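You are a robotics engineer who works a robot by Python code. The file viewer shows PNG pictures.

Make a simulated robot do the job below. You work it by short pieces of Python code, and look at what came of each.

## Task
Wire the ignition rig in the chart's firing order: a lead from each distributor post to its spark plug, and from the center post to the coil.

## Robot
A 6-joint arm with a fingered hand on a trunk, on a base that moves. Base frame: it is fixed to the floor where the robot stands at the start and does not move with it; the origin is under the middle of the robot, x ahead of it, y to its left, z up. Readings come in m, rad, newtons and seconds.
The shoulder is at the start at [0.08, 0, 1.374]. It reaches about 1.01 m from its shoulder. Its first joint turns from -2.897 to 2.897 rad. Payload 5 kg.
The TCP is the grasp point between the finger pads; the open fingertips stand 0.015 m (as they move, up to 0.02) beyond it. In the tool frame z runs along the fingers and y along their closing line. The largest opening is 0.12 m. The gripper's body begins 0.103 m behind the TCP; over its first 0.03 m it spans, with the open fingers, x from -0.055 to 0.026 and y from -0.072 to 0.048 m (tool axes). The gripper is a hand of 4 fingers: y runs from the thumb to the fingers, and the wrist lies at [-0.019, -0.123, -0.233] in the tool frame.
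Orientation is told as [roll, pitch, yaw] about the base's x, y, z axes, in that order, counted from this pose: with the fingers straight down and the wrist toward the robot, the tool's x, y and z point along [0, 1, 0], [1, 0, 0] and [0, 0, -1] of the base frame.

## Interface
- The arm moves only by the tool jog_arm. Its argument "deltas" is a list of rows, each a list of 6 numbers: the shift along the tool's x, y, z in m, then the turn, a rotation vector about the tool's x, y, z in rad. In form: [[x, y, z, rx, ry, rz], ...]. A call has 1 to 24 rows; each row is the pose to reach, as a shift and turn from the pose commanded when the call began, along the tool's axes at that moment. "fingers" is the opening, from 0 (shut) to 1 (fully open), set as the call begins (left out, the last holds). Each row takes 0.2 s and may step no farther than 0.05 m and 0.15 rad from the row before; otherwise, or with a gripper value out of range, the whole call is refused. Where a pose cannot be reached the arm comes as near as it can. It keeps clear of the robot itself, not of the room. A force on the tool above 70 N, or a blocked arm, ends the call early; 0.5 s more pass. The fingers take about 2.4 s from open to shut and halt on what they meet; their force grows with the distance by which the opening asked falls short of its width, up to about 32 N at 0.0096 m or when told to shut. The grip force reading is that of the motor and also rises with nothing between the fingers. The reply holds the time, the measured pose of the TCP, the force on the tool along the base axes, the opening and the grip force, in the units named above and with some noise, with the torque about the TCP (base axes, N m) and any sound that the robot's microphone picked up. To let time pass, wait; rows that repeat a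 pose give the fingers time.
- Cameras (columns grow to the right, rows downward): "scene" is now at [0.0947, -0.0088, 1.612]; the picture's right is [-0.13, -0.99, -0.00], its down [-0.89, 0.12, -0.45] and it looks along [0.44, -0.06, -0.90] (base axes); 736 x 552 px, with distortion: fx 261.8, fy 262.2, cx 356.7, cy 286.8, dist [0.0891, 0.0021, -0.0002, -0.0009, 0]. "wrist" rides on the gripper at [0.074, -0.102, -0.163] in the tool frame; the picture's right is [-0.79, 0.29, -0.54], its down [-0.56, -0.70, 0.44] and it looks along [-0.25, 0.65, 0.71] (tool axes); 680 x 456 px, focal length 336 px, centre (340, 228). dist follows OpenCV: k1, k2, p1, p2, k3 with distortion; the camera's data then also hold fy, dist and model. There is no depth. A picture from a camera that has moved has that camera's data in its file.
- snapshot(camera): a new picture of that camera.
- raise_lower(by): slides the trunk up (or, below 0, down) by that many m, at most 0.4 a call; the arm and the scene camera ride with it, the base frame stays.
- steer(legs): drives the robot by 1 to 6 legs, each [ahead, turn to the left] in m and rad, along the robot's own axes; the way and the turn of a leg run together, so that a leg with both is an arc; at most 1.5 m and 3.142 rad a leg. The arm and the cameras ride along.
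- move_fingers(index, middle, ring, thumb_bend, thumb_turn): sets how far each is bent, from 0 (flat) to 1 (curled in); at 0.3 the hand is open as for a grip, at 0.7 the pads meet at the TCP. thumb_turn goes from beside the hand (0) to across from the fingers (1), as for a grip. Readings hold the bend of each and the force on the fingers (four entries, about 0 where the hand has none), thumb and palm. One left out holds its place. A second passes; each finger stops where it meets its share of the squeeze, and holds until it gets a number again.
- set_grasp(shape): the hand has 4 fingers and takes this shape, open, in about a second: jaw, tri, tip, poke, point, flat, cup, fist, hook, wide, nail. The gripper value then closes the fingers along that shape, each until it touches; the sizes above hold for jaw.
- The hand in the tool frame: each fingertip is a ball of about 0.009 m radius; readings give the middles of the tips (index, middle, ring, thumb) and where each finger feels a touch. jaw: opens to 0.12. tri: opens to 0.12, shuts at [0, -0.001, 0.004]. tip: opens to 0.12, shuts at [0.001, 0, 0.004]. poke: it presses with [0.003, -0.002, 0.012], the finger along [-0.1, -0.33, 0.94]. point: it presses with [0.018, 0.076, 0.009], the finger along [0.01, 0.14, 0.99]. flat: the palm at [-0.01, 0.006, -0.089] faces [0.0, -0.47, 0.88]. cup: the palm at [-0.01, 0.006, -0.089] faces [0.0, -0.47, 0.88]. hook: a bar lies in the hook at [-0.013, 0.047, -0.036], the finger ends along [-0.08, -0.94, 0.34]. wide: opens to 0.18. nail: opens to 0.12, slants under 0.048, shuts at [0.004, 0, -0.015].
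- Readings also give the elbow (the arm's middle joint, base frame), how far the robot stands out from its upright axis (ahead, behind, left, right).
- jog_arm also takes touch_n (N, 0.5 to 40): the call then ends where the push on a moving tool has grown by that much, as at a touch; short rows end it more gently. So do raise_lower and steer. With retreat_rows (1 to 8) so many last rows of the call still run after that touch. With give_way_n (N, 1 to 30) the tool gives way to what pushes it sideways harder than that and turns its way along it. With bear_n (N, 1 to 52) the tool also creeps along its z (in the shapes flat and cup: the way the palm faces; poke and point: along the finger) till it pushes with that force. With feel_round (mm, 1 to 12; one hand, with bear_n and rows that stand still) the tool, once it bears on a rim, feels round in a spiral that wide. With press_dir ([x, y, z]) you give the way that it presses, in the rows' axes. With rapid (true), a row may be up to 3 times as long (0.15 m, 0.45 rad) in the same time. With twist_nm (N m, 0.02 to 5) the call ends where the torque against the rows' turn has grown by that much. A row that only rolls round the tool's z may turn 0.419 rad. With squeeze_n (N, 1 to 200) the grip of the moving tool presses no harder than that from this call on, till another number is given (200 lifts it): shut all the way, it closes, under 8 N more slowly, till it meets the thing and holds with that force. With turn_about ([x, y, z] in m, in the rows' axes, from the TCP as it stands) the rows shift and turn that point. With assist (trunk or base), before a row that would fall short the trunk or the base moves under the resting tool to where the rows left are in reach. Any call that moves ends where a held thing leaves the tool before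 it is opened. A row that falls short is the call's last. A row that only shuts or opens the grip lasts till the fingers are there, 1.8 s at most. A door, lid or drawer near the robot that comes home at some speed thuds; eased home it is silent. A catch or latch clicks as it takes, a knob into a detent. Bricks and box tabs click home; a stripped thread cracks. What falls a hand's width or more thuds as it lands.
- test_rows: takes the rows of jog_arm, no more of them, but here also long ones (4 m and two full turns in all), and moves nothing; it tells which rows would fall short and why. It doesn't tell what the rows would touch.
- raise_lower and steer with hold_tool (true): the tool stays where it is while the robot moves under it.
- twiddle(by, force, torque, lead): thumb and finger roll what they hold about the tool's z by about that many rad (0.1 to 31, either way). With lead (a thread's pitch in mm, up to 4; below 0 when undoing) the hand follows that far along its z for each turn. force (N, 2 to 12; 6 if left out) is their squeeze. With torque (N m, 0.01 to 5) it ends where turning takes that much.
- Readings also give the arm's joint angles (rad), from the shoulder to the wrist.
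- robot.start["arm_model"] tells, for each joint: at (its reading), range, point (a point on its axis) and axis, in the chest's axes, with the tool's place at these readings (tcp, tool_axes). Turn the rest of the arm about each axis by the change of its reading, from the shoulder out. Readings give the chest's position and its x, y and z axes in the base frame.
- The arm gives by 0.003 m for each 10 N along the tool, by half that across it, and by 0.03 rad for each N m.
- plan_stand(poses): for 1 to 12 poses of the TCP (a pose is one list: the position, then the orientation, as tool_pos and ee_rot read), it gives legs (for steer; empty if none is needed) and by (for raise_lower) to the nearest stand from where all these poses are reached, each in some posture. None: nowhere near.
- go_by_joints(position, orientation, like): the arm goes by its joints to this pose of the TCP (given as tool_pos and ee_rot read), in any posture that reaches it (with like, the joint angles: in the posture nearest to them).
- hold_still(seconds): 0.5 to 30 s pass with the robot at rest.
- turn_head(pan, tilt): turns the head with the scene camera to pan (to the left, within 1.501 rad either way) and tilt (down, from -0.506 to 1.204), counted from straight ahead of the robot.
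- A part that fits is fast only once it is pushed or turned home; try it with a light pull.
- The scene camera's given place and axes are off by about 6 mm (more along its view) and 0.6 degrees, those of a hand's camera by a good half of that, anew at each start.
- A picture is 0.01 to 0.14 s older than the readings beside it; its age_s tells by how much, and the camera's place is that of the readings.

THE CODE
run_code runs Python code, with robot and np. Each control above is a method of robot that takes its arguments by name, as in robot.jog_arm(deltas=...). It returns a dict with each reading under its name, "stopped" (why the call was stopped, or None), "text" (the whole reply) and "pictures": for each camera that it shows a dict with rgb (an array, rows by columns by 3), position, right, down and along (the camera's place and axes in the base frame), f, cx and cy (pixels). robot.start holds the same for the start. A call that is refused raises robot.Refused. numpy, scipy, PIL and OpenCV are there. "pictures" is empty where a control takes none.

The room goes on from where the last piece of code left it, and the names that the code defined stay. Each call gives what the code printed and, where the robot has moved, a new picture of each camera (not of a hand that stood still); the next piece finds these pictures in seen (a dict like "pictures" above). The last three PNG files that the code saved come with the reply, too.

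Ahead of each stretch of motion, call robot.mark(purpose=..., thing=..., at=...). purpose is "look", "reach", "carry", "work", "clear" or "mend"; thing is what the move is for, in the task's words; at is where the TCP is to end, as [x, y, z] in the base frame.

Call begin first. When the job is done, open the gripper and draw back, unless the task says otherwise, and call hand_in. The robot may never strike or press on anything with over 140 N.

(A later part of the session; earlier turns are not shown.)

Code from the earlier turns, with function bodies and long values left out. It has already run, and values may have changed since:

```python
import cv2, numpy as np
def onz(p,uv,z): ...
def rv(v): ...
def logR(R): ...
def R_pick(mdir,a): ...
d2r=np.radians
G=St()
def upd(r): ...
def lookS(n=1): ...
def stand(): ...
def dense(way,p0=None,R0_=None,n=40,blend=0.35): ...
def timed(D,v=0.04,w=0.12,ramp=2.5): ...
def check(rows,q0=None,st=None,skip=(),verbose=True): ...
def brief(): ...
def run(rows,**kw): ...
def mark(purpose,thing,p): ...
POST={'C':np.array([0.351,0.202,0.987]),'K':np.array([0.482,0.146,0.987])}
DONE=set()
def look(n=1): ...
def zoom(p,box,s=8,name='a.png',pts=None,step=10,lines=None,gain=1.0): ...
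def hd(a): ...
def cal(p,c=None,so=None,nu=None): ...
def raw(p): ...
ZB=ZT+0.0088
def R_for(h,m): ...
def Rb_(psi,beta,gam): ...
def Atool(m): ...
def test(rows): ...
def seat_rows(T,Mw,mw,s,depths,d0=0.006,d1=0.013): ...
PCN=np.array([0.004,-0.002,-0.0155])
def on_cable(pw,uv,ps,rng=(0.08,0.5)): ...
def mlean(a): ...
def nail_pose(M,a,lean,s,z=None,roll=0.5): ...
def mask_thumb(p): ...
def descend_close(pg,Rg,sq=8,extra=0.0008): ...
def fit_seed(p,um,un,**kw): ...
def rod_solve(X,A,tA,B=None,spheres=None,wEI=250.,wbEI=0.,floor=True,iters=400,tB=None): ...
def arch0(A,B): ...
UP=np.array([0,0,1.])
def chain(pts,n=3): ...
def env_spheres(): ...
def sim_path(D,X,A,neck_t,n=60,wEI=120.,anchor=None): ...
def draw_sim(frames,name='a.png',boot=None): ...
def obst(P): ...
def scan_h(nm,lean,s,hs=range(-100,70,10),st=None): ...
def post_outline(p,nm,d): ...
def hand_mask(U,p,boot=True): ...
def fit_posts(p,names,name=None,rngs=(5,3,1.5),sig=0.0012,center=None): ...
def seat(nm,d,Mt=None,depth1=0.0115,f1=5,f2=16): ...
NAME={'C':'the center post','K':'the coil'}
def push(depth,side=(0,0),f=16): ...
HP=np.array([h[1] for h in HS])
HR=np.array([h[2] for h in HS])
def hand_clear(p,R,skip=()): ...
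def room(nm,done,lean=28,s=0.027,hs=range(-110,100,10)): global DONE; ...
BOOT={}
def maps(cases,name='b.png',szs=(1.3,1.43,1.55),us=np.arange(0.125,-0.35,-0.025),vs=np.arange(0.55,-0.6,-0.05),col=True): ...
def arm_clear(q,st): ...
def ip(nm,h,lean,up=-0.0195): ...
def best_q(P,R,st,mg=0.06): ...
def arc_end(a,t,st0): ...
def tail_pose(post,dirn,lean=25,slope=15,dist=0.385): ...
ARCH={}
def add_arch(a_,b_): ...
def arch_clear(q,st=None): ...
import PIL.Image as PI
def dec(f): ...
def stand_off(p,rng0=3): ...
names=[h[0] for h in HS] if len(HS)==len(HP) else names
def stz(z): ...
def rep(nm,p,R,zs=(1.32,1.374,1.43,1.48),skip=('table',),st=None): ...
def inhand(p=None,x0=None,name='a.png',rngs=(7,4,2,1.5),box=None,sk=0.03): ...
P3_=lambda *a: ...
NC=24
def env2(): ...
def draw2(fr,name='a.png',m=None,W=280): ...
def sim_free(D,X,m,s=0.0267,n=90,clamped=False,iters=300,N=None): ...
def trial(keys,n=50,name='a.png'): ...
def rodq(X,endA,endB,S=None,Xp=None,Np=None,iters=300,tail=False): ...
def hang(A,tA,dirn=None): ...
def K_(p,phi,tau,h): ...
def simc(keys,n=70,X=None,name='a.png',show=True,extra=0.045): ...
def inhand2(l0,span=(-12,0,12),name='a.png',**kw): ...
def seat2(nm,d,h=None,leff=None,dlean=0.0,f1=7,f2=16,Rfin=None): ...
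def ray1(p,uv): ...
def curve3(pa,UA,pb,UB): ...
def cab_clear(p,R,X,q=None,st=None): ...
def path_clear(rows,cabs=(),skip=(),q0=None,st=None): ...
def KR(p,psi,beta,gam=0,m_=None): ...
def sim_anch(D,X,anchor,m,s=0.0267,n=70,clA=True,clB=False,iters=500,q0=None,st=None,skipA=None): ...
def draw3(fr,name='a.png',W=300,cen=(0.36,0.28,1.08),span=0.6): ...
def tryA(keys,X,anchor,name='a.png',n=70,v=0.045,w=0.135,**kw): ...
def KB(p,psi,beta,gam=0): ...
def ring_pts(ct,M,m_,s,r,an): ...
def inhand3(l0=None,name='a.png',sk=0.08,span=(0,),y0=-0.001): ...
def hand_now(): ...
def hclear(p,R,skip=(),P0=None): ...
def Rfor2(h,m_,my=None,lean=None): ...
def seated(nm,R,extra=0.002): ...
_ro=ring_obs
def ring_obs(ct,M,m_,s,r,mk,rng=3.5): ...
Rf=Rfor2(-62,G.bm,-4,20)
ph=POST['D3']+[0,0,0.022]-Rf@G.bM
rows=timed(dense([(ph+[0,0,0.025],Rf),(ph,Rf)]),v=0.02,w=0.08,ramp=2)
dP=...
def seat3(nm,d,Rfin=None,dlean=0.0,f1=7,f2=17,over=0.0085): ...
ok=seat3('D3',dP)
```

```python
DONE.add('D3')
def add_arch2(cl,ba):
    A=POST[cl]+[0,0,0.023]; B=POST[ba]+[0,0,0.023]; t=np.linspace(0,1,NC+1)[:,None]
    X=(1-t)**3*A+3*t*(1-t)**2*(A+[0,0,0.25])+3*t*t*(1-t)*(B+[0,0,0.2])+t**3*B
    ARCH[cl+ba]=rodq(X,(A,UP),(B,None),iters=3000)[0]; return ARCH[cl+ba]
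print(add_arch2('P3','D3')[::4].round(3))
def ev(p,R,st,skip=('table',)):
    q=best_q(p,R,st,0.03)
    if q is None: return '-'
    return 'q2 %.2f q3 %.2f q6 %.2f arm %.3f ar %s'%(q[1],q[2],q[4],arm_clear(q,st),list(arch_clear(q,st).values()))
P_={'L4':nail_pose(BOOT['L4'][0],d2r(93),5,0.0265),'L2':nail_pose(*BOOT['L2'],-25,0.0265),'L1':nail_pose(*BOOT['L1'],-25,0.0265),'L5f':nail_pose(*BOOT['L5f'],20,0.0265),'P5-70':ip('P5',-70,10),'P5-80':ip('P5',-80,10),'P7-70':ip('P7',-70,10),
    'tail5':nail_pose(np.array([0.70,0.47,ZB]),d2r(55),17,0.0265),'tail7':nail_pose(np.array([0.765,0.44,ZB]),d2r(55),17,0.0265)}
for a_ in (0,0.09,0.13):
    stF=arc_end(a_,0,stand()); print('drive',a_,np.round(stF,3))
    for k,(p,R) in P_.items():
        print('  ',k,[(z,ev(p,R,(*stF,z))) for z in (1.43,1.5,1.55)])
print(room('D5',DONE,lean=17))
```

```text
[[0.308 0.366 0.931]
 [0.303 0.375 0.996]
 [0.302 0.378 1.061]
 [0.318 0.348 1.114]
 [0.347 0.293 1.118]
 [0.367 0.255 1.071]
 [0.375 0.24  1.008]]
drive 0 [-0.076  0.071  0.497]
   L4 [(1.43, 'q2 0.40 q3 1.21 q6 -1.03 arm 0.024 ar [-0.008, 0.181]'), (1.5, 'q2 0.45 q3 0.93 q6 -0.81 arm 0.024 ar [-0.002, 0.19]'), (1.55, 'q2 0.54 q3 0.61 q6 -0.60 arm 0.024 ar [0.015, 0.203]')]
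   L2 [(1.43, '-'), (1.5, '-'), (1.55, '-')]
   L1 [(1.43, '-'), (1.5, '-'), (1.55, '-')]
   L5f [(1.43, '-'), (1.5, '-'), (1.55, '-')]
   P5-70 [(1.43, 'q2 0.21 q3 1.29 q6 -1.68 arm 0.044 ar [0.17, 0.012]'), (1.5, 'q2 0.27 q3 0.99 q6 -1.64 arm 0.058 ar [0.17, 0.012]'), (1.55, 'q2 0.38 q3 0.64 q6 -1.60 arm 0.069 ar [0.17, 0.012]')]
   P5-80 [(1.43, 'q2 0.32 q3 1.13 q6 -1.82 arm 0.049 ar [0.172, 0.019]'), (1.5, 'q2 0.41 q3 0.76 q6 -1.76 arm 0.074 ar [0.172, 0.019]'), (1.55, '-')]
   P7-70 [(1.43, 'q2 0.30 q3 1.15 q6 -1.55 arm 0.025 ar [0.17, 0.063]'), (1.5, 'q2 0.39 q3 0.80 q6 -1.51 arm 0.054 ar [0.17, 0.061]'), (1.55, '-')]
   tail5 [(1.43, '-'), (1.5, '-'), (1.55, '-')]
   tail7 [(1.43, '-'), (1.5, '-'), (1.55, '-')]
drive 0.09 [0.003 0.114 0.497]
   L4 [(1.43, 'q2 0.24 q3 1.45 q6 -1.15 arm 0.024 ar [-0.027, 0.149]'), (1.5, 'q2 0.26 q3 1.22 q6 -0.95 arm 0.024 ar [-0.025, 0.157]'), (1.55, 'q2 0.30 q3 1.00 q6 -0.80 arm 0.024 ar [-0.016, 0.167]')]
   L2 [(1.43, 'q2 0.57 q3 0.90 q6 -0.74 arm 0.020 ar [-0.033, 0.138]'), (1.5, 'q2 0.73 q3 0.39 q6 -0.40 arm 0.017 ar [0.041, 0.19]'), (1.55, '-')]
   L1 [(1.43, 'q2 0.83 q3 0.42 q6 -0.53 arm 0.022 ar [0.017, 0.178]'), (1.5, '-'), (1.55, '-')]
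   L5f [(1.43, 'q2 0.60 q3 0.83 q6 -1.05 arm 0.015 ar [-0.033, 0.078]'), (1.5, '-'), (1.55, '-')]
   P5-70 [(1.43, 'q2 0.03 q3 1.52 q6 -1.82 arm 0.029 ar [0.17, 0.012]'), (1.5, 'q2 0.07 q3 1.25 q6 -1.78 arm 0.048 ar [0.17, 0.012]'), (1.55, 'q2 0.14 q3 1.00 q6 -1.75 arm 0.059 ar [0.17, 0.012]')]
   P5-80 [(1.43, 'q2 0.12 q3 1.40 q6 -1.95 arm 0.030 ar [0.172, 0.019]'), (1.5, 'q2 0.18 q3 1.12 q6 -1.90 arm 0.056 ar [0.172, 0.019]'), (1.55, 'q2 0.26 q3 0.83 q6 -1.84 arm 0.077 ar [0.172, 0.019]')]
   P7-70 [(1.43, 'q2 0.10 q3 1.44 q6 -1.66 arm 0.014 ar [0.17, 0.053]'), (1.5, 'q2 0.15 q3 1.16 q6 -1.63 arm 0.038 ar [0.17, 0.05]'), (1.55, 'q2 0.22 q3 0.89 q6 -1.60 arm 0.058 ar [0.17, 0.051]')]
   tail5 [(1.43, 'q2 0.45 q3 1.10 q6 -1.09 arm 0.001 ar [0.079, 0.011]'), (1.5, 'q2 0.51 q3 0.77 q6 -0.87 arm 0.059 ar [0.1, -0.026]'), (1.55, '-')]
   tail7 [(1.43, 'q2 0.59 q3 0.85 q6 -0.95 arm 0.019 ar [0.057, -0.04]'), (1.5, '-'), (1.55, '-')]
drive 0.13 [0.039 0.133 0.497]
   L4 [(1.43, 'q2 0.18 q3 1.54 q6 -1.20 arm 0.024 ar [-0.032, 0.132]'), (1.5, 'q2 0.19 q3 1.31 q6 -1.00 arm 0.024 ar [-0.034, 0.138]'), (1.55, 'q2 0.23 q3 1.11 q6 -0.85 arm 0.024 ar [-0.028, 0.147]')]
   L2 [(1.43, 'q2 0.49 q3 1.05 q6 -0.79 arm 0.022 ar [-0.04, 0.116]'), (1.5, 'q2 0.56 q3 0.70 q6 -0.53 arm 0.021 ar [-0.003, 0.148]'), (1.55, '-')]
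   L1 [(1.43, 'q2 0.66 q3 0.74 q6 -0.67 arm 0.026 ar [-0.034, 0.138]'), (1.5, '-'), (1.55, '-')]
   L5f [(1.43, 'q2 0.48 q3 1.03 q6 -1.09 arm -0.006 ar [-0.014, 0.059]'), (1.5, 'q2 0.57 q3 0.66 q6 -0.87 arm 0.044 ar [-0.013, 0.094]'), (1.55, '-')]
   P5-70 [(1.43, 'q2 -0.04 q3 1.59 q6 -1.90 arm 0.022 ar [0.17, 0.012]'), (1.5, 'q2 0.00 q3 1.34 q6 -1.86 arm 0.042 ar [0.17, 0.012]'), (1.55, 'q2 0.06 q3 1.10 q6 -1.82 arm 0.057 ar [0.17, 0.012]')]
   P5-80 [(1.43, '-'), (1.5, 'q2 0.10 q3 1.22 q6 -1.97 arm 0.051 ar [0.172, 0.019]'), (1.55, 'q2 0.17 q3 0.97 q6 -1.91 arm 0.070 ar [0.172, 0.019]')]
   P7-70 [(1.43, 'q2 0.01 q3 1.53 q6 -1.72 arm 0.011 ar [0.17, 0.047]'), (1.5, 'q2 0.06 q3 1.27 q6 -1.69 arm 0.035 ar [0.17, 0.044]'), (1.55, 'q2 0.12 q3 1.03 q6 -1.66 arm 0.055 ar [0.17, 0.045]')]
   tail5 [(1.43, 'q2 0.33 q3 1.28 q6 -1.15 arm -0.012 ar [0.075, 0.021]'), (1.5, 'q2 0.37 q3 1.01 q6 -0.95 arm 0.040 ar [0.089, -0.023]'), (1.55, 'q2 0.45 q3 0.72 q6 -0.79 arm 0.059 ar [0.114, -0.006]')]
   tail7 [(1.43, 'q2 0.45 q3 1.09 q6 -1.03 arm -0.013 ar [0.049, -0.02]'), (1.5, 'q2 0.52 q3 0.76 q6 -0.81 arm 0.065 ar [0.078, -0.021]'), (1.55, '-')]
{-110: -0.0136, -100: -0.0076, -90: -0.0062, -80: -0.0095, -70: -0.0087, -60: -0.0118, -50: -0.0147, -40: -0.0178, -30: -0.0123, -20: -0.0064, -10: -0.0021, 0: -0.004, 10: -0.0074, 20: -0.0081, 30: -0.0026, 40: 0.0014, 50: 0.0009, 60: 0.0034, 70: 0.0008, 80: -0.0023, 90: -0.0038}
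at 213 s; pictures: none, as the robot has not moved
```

```python
m=mlean(d2r(17)); look(1); p0,R0_=G.p.copy(),G.R.copy(); pc0=p0+R0_@PCN; print(pc0)
p1=p0+[0,0,0.005]
way=[(p1+hd(d2r(125))*0.032+[0,0,0.022],R0_),KR((0.30,0.25,1.06),104,88),KR((0.28,0.235,1.13),104,84)]
rowsR=timed(dense(way,p1,R0_),v=0.035,w=0.12,ramp=2)
cc=path_clear(rowsR,skip=('D3',))
if cc:
    print([cab_clear(p,R,ARCH['P3D3'][:-2])[:2] for p,R in rowsR])
    pg,Rg=nail_pose(BOOT['L4'][0],d2r(93),5,0.0265,roll=1.5)
    st2=stz(stand()[3]+0.07); ps_,Rs_=rowsR[-1][0]+[0,0,0.07],rowsR[-1][1]
    way2=[KR((0.45,0.20,1.21),100,45),(np.array([0.61,0.12,1.07]),R_pick(d2r(95),d2r(0))),(pg+[0,0.005,0.11],Rg),(pg+[0,0,0.05],Rg)]
    rows2=timed(dense(way2,ps_,Rs_),v=0.045,w=0.135)
    path_clear(rows2,q0=cc['q'],st=st2)
```

```text
[0.3759 0.2438 0.9936]
rows 8 clear (0.01, 'thumb', 'D2', 0) joint margin 0.05 max step 0.14 end q [-0.67  0.    2.36 -1.5  -1.96 -0.49]
   P6D4 hand [0.0325, 'thumb'] 0 arm 0.22 0
   P3D3 hand [-0.0089, 'palm'] 3 arm 0.075 0
[[0.0079, 'ring'], [0.007, 'palm'], [-0.0052, 'palm'], [-0.0089, 'palm'], [0.0043, 'mid'], [0.0071, 'idx'], [0.0171, 'idx'], [0.0227, 'idx']]
rows 18 clear (0.033, 'flange', 'chart', 17) joint margin 0.04 max step 0.20 end q [ 0.76  0.42  1.13  0.3  -0.99 -0.37]
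   P6D4 hand [0.0933, 'thumb'] 7 arm 0.008 17
   P3D3 hand [0.0778, 'idx'] 0 arm 0.146 6
at 213 s; pictures: none, as the robot has not moved
```

```python
way=[(p1+hd(d2r(125))*0.032+[0,0,0.022],R0_),KR((0.285,0.245,1.045),105,88),KR((0.272,0.232,1.13),106,84)]
rowsR=timed(dense(way,p1,R0_),v=0.035,w=0.12,ramp=2); cc=path_clear(rowsR,skip=('D3',))
def release(up=0.005,n=5,f=0.27):
    p0,R0_=G.p.copy(),G.R.copy()
    r=run([(p0+[0,0,up*0.6],R0_)]+[(p0+[0,0,up],R0_)]*(n-1),fingers=f); look(1); return r
if cc:
    mark('clear','lead on post D3',rowsR[-1][0])
    r=release(); print(G.p+G.R@PCN,r['finger forces'])
    if r['gripper_width']>0.02:
        rowsR=timed(dense(way),v=0.035,w=0.12,ramp=2)
        if test(rowsR):
            r=run(rowsR)
            if not r['stopped']:
                mark('reach','third lead',pg)
                upd(robot.raise_lower(by=0.07)); brief(); look(1); lookS(1); zoom(G.S,(280,220,480,380),6,'b.png')
```

```text
rows 8 clear (0.01, 'thumb', 'D2', 0) joint margin 0.05 max step 0.14 end q [-0.7  -0.03  2.39 -1.5  -1.95 -0.49]
   P6D4 hand [0.0331, 'thumb'] 0 arm 0.22 0
   P3D3 hand [0.0007, 'palm'] 2 arm 0.075 0
t 214.1 p [0.3844 0.231  0.9891] F [ 0.5 -0.1  0. ] w 0.0339 grip 0.0 stop None {}
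[0.3759 0.2443 0.9912] [0.1, 0.1, 0.0, 0.0, 0.1, 0.0]
every row is in reach
t 216.2 p [0.2788 0.2167 1.1283] F [-0.2 -0.4  0.2] w 0.0339 grip 0.0 stop None {'heard': 'pop, pop'}
t 218.0 p [0.2792 0.2157 1.1983] F [0.5 0.4 0.1] w 0.0339 grip 0.1 stop None {}
at 219 s; pictures: scene, wrist, b.png
```

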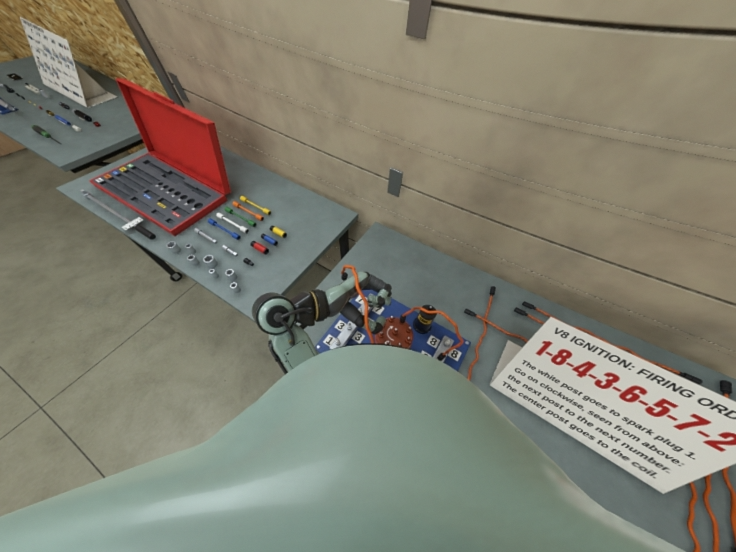

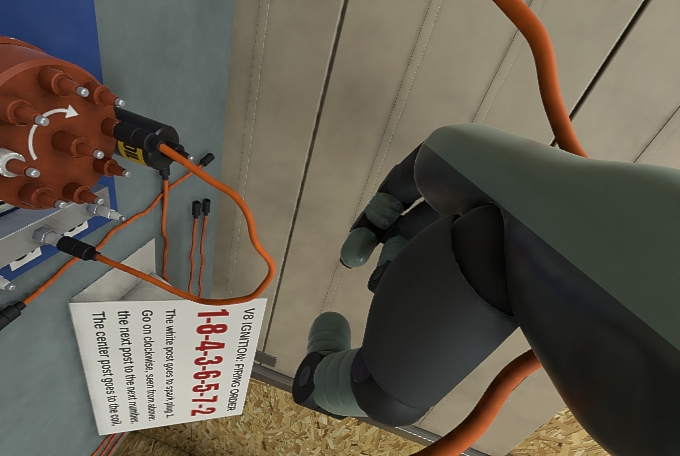

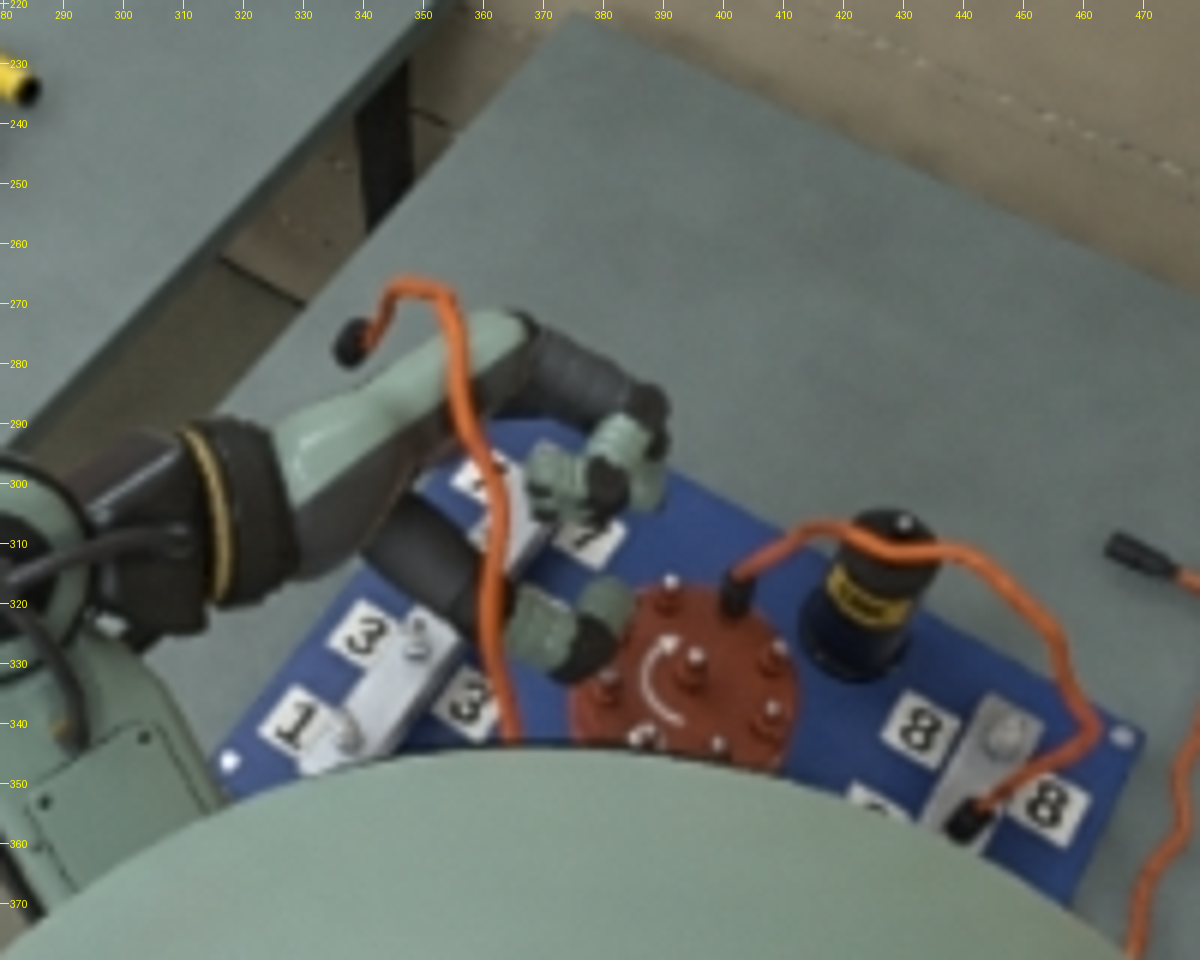

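```python
DONE.discard('D3'); DONE.discard('P3'); ARCH_P3=ARCH.pop('P3D3')
MISHAP=['second lead hooked over hand while withdrawing, pulled off P3 and D3']
lookS(2); look(2)
PI.fromarray(G.W['rgb']).resize((1360,912),PI.BICUBIC).save('a.png')
zoom(G.S,(240,240,440,380),6,'b.png')
ps=cal(G.S); pw=raw(G.W)
C1=curve3(pw,[(500,2),(520,20),(538,42),(548,75),(556,110),(570,145)],ps,[(338,277),(343,273),(346,267),(352,268),(355,274),(356,285)])
C2=curve3(pw,[(530,365),(505,385),(485,412),(460,437),(435,453)],ps,[(360,295),(362,305),(361,320),(363,335),(365,343)])
for C_ in (C1,C2): print(np.c_[C_.round(3),((C_[:,:3]-G.p)@G.R).round(3)])
print(G.r['t'],G.F)
```

```text
[[ 0.284  0.37   1.217  0.409  0.041  0.047 -0.143]
 [ 0.28   0.367  1.225  0.568  0.032  0.042 -0.144]
 [ 0.276  0.363  1.233  0.262  0.024  0.037 -0.144]
 [ 0.293  0.355  1.247  0.014  0.006  0.051 -0.138]
 [ 0.299  0.344  1.259  0.056 -0.01   0.054 -0.131]
 [ 0.294  0.333  1.27   0.178 -0.023  0.046 -0.128]]
[[ 0.232  0.266  1.276  0.109 -0.047 -0.032 -0.087]
 [ 0.225  0.26   1.269  0.206 -0.042 -0.041 -0.08 ]
 [ 0.215  0.254  1.263  0.235 -0.037 -0.052 -0.075]
 [ 0.206  0.249  1.255  0.202 -0.031 -0.062 -0.07 ]
 [ 0.201  0.244  1.249  0.183 -0.026 -0.069 -0.064]]
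218.0 [0.4994 0.4007 0.1   ]
at 224 s; pictures: a.png, b.png
```

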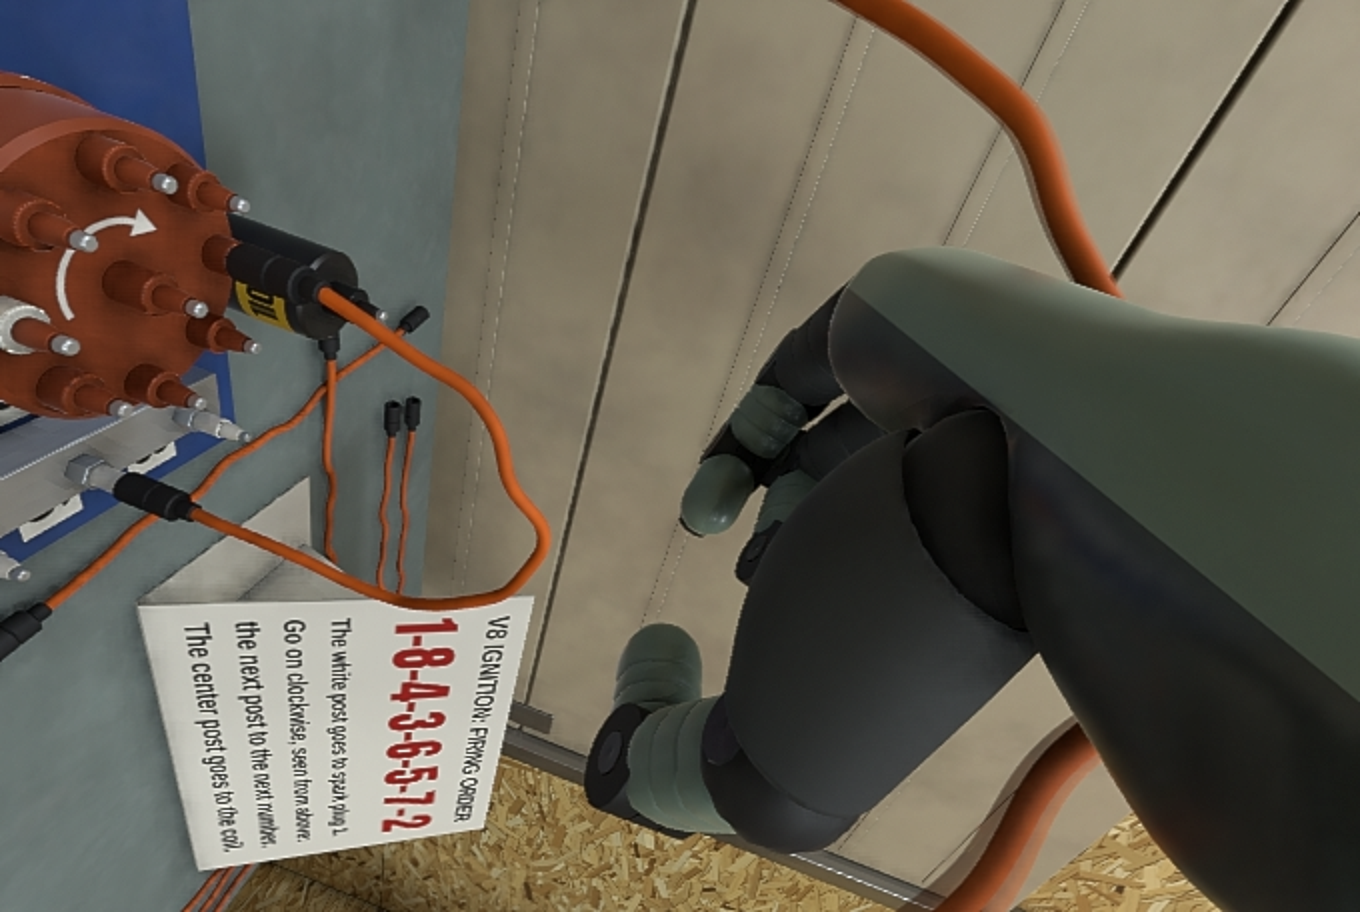

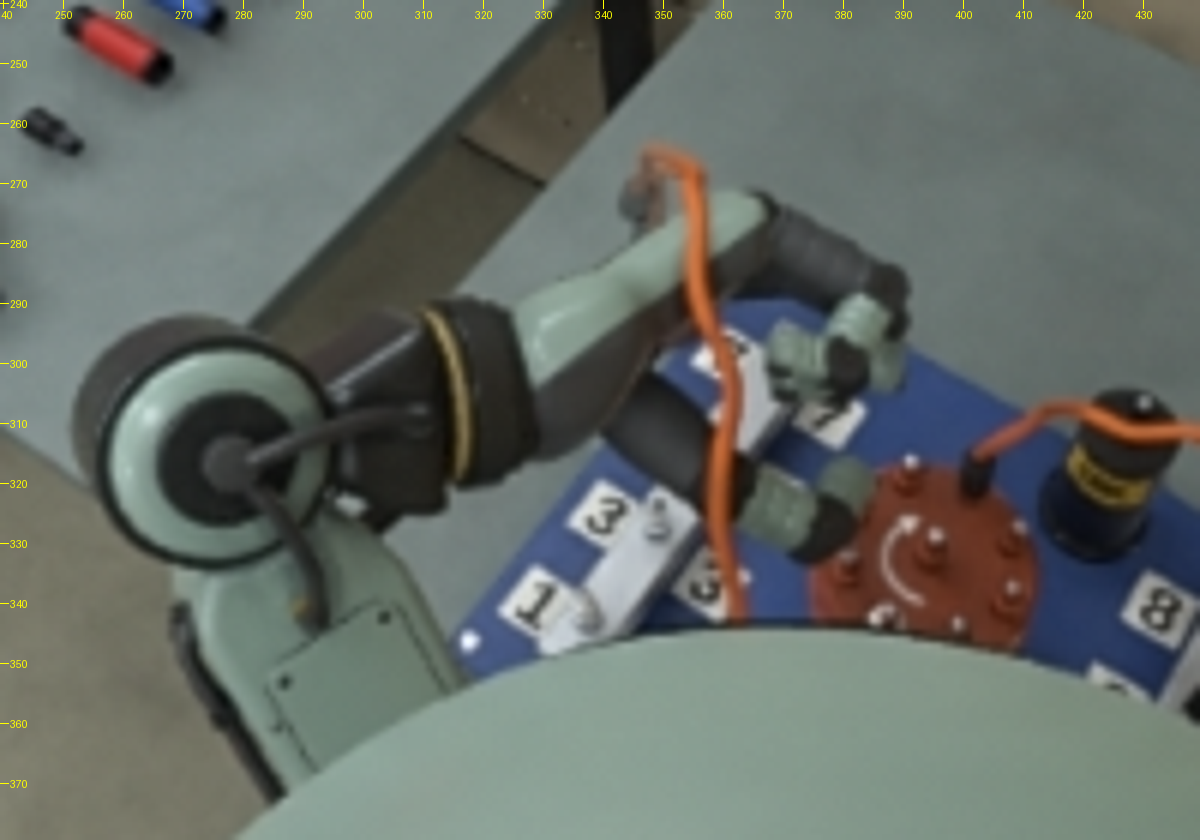

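```python
APX=np.array([-0.06,0.01,-0.108])
def KA(p,psi,beta,gam=0):
    R=Rb_(d2r(psi),d2r(beta),d2r(gam))@Atool(m).T; return (np.array(p,float)-R@APX,R)
look(1); print(G.p+G.R@APX)
way=[KA((0.42,0.37,1.28),120,88),KA((0.62,0.35,1.22),132,86),KA((0.665,0.32,1.06),135,76),KA((0.67,0.315,1.0),135,66)]
rows=timed(dense(way),v=0.03,w=0.07,ramp=4); cc=path_clear(rows)
way2=[KA((0.685,0.305,0.975),135,45),KA((0.70,0.295,0.965),135,15)]
if cc:
    rows2=timed(dense(way2,*rows[-1]),v=0.02,w=0.1); path_clear(rows2,q0=cc['q'])
```

```text
[0.2687 0.292  1.2967]
rows 26 clear (0.019, 'fore', 'D4', 25) joint margin 0.13 max step 0.09 end q [ 0.12  0.42  0.99 -0.68 -0.53 -0.28]
   P6D4 hand [0.0838, 'flange'] 25 arm 0.026 25
rows 12 clear (0.019, 'fore', 'D4', 0) joint margin 0.66 max step 0.15 end q [ 0.3   0.62  0.78  0.47 -0.91 -0.78]
   P6D4 hand [0.0843, 'flange'] 0 arm 0.002 7
at 227 s; pictures: none, as the robot has not moved
```

```python
rows=timed(dense(way),v=0.034,w=0.075,ramp=4); print(len(rows))
mark('mend','second lead',rows[-1][0])
if len(rows)<=24 and test(rows):
    r=run(rows); look(1); lookS(1); zoom(G.S,(320,200,520,380),6,'b.png')
```

```text
24
every row is in reach
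t 233.5 p [0.6915 0.2799 0.8824] F [ 0.5  0.4 -0.5] w 0.0339 grip 0.1 stop None {}
at 235 s; pictures: scene, wrist, b.png
```

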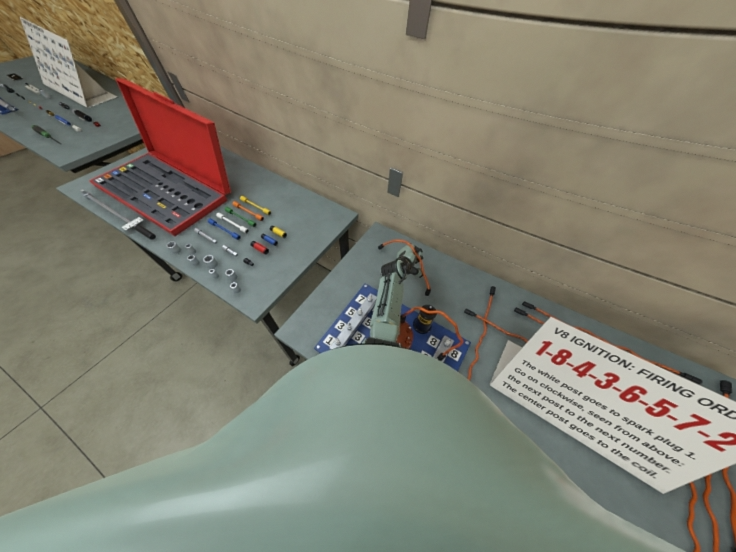

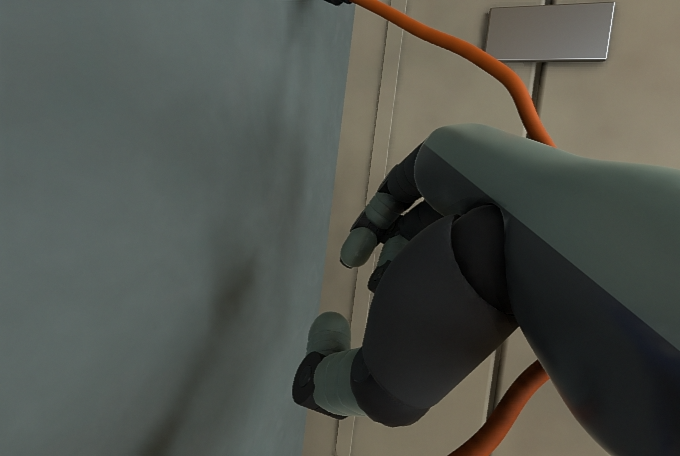

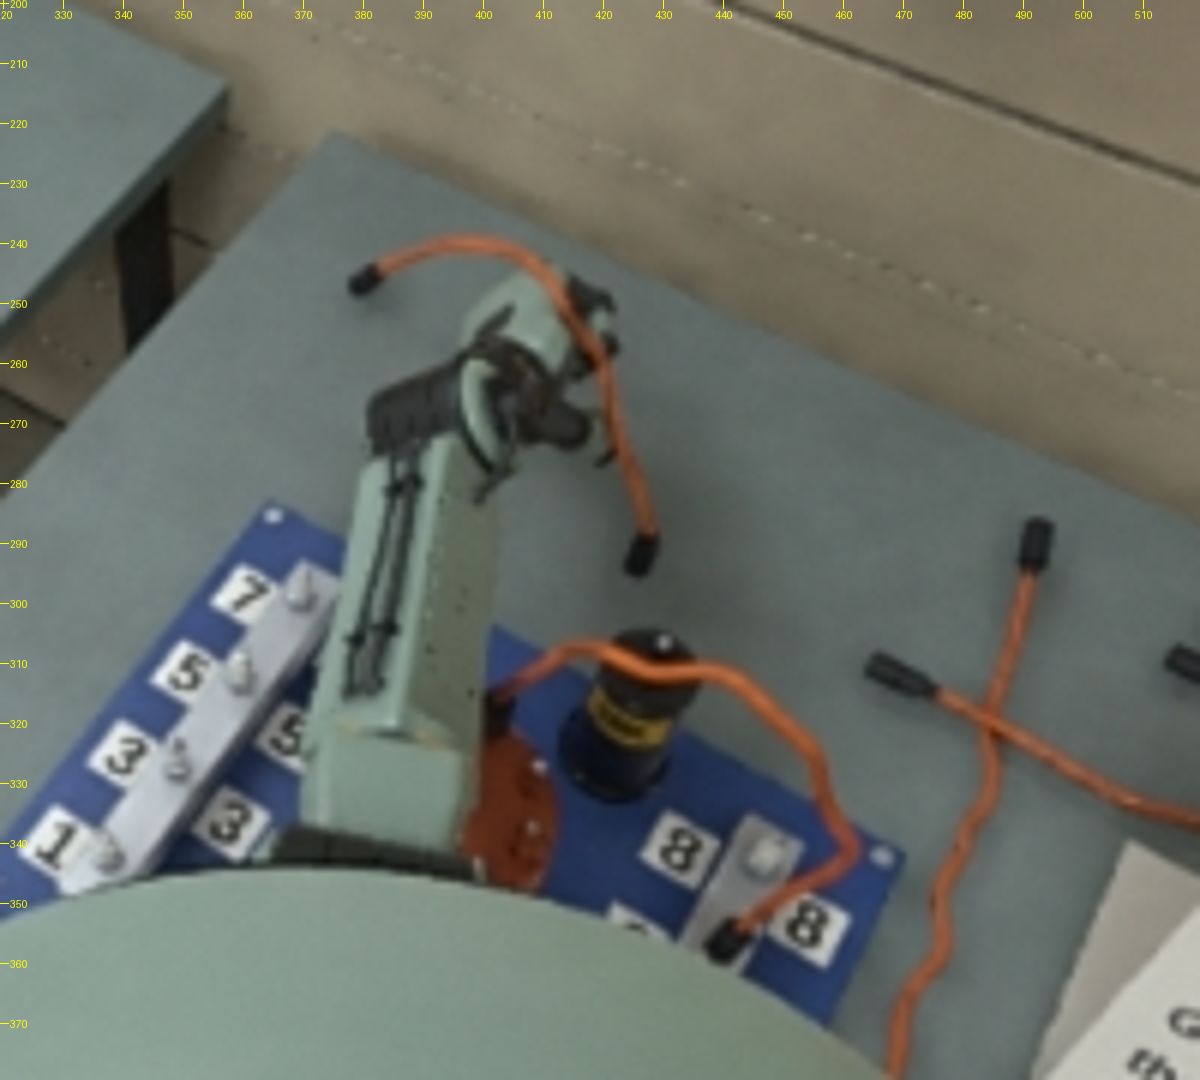

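```python
way2=[KA((0.678,0.285,0.985),133,66),KA((0.685,0.28,0.955),130,62),KA((0.705,0.275,0.95),128,38),KA((0.725,0.27,0.935),126,10)]
rows2=timed(dense(way2),v=0.015,w=0.09); cc=path_clear(rows2,skip=('table',))
print([round(arm_clear(q,stand()),3) for q in cc['qs']] if cc else None, min((p+HP@R.T)[:,2].min() for p,R in rows2))
if cc and cc['clear'][0]>0.005 and test(rows2):
    r=run(rows2); look(1); lookS(1); zoom(G.S,(320,200,520,380),6,'b.png')
```

```text
row 16 of 17 unreachable [0.6742 0.3229 0.8351] last q [ 0.3261  0.8531  0.2257  0.6364 -0.6128 -0.8646]
None 0.8405574461497198
at 235 s; pictures: none, as the robot has not moved
```

```python
way2=[KA((0.675,0.285,0.985),133,66),KA((0.68,0.28,0.958),130,62),KA((0.69,0.272,0.955),126,38),KA((0.695,0.262,0.948),122,12)]
rows2=timed(dense(way2),v=0.015,w=0.09); cc=path_clear(rows2,skip=('table',))
print([round(arm_clear(q,stand()),3) for q in cc['qs']] if cc else None, min((p+HP@R.T)[:,2].min() for p,R in rows2))
if cc and cc['clear'][0]>0.005 and test(rows2):
    r=run(rows2); look(1); lookS(1); zoom(G.S,(320,200,520,380),6,'b.png')
```

```text
rows 17 clear (-0.003, 'fore', 'D4', 4) joint margin 0.64 max step 0.15 end q [ 0.31  0.57  0.81  0.39 -0.83 -0.53]
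   P6D4 hand [0.071, 'flange'] 3 arm -0.012 13
[np.float64(0.002), np.float64(-0.001), np.float64(-0.005), np.float64(-0.01), np.float64(-0.012), np.float64(-0.008), np.float64(-0.002), np.float64(0.005), np.float64(0.011), np.float64(0.017), np.float64(0.023), np.float64(0.029), np.float64(0.035), np.float64(0.035), np.float64(0.035), np.float64(0.034), np.float64(0.034)] 0.8451216803140644
at 235 s; pictures: none, as the robot has not moved
```

```python
way2=[KA((0.678,0.29,0.975),130,54),KA((0.69,0.275,0.952),126,38),KA((0.695,0.262,0.948),122,12)]
rows2=timed(dense(way2),v=0.012,w=0.08); cc=path_clear(rows2,skip=('table',))
print([round(float(arm_clear(q,stand())),3) for q in cc['qs']] if cc else None, min((p+HP@R.T)[:,2].min() for p,R in rows2))
if cc and cc['clear'][0]>0.008 and test(rows2):
    r=run(rows2); look(1); lookS(1); zoom(G.S,(320,200,520,380),6,'b.png')
```

```text
rows 15 clear (0.011, 'fore', 'D4', 4) joint margin 0.66 max step 0.09 end q [ 0.31  0.57  0.81  0.39 -0.83 -0.53]
   P6D4 hand [0.0833, 'flange'] 0 arm -0.011 11
[0.003, 0.004, 0.005, 0.006, 0.008, 0.012, 0.015, 0.02, 0.025, 0.03, 0.035, 0.035, 0.034, 0.034, 0.034] 0.8443022881125967
every row is in reach
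t 241.9 p [0.6461 0.3166 0.8433] F [ 0.2 -0.3 -0.7] w 0.0339 grip 0.1 stop None {}
at 242 s; pictures: scene, wrist, b.png
```

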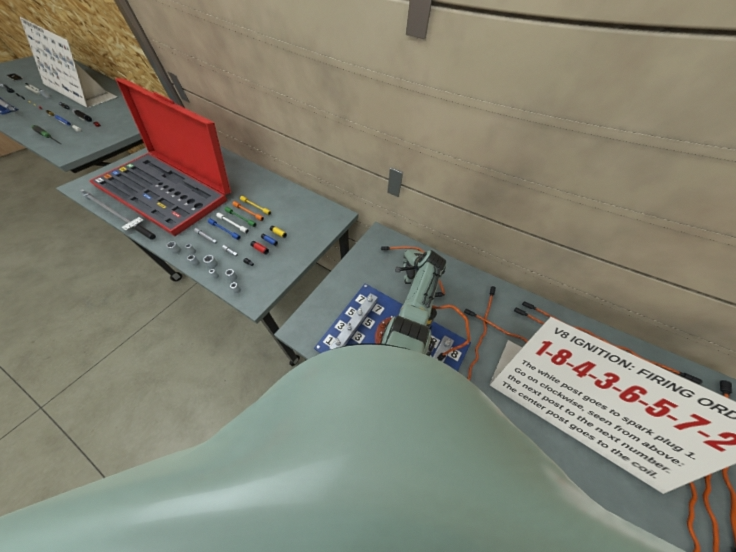

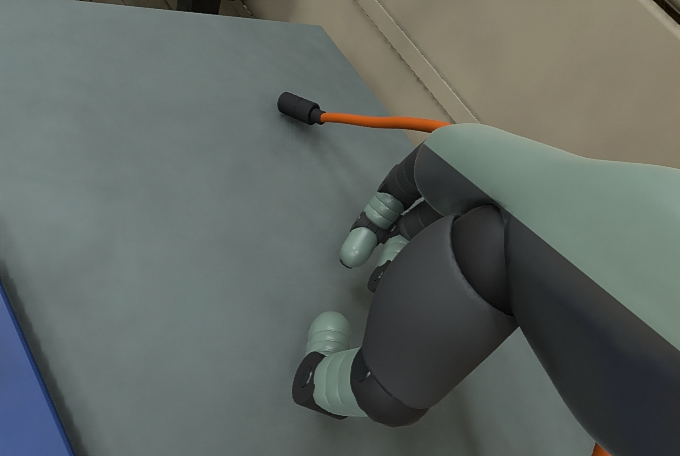

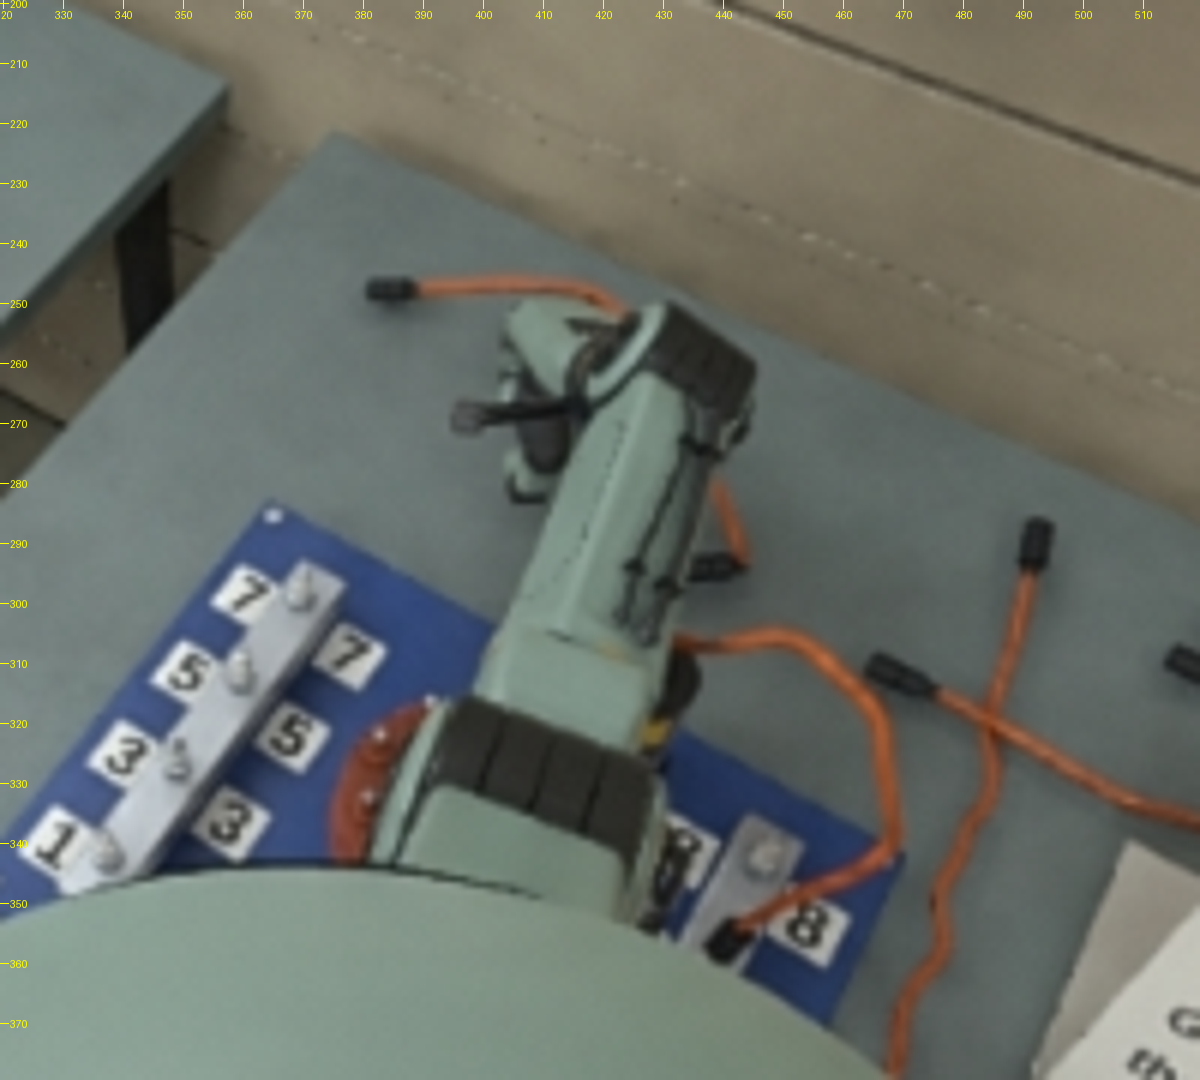

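```python
way2=[KA((0.665,0.29,0.935),120,0),KA((0.63,0.325,0.935),116,-6)]
rows2=timed(dense(way2),v=0.018,w=0.08); cc=path_clear(rows2,skip=('table',))
print(min((p+HP@R.T)[:,2].min() for p,R in rows2))
if cc and cc['clear'][0]>0.008 and test(rows2):
    r=run(rows2); look(1); lookS(1); zoom(G.S,(320,200,520,380),6,'b.png')
```

```text
rows 10 clear (0.011, 'fore', 'D4', 8) joint margin 0.65 max step 0.05 end q [ 0.22  0.43  1.02  0.56 -0.9  -0.27]
   P6D4 hand [0.0784, 'flange'] 9 arm -0.021 4
0.859952692755753
every row is in reach
t 244.4 p [0.5775 0.4107 0.8581] F [0.5 0.8 0.4] w 0.0339 grip 0.0 stop None {}
at 244 s; pictures: scene, wrist, b.png
```

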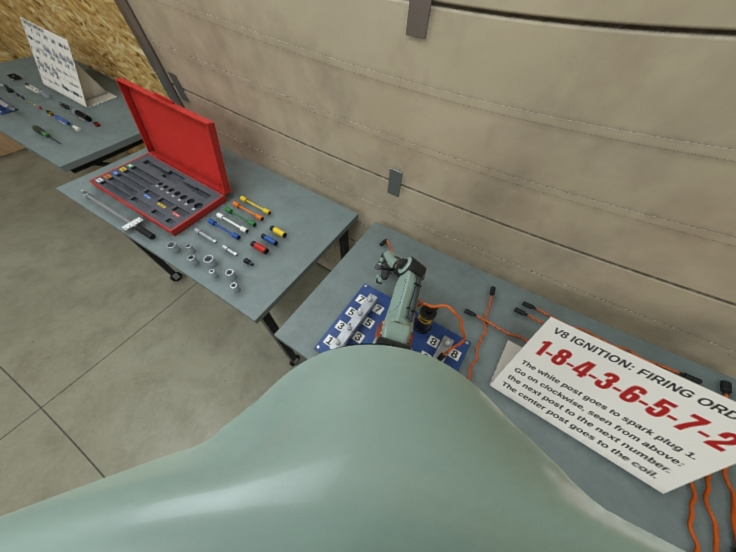

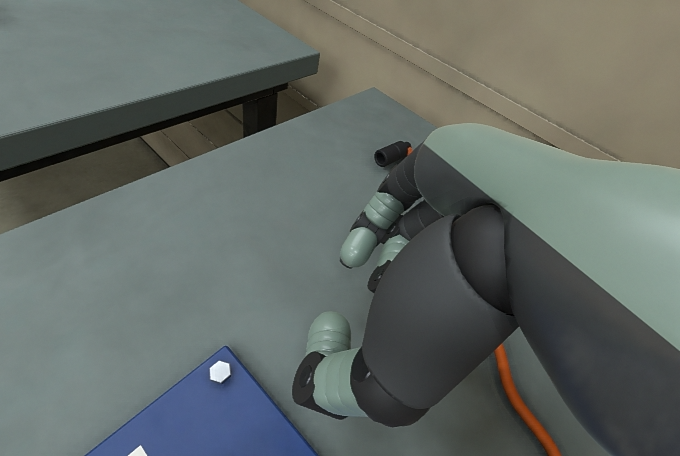

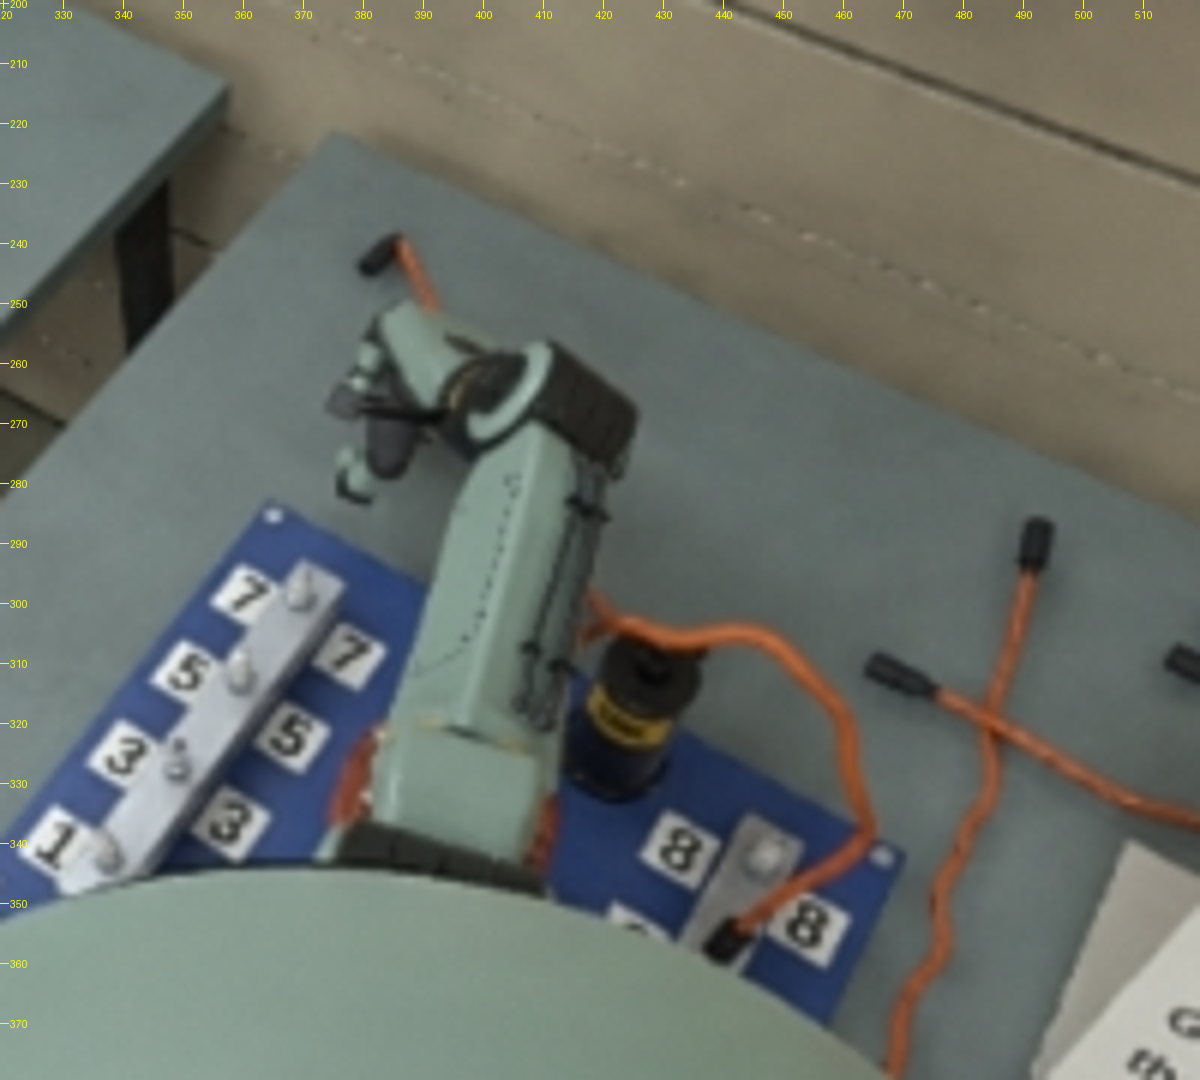

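```python
lookS(4); look(3); ps=cal(G.S); pw=raw(G.W)
zoom(G.S,(365,225,455,325),10,'a.png'); zoom(G.W,(355,125,435,185),10,'b.png',gain=1.4)
ML,aL=fit_seed(ps,np.array([380,244.]),np.array([386,239.]),rngs=(2,1.5,1),name=None)
print([onz(pw,np.array(u,float),0.823).round(3) for u in [(500,348),(508,385),(530,418),(552,453)]])
print([onz(ps,np.array(u,float),0.823).round(3) for u in [(386,239),(392,250),(418,298),(423,304),(436,308)]])
for a_ in (0,0.09,0.13):
    stF=arc_end(a_,0,stand())
    for ln in (0,15):
        p,R=nail_pose(ML,aL,ln,0.0265); print(a_,ln,[(z,ev(p,R,(*stF,z))) for z in (1.3,1.36,1.43,1.5)])
```

```text
boot [0.7396 0.4907 3.1058 0.8283] deg 178.0 sd [0.0009 0.0007 0.0318 0.0002] (46, 0.23)
[array([0.659, 0.311, 0.823]), array([0.64 , 0.296, 0.823]), array([0.632, 0.276, 0.823]), array([0.623, 0.259, 0.823])]
[array([0.787, 0.491, 0.823]), array([0.744, 0.433, 0.823]), array([0.584, 0.219, 0.823]), array([0.57 , 0.19 , 0.823]), array([0.582, 0.14 , 0.823])]
0 0 [(1.3, '-'), (1.36, '-'), (1.43, '-'), (1.5, '-')]
0 15 [(1.3, '-'), (1.36, '-'), (1.43, '-'), (1.5, '-')]
0.09 0 [(1.3, '-'), (1.36, '-'), (1.43, '-'), (1.5, '-')]
0.09 15 [(1.3, '-'), (1.36, '-'), (1.43, '-'), (1.5, '-')]
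0.13 0 [(1.3, 'q2 1.03 q3 0.43 q6 -1.29 arm 0.059 ar [0.046]'), (1.36, '-'), (1.43, '-'), (1.5, '-')]
0.13 15 [(1.3, '-'), (1.36, '-'), (1.43, '-'), (1.5, '-')]
at 244 s; pictures: a.png, b.png
```

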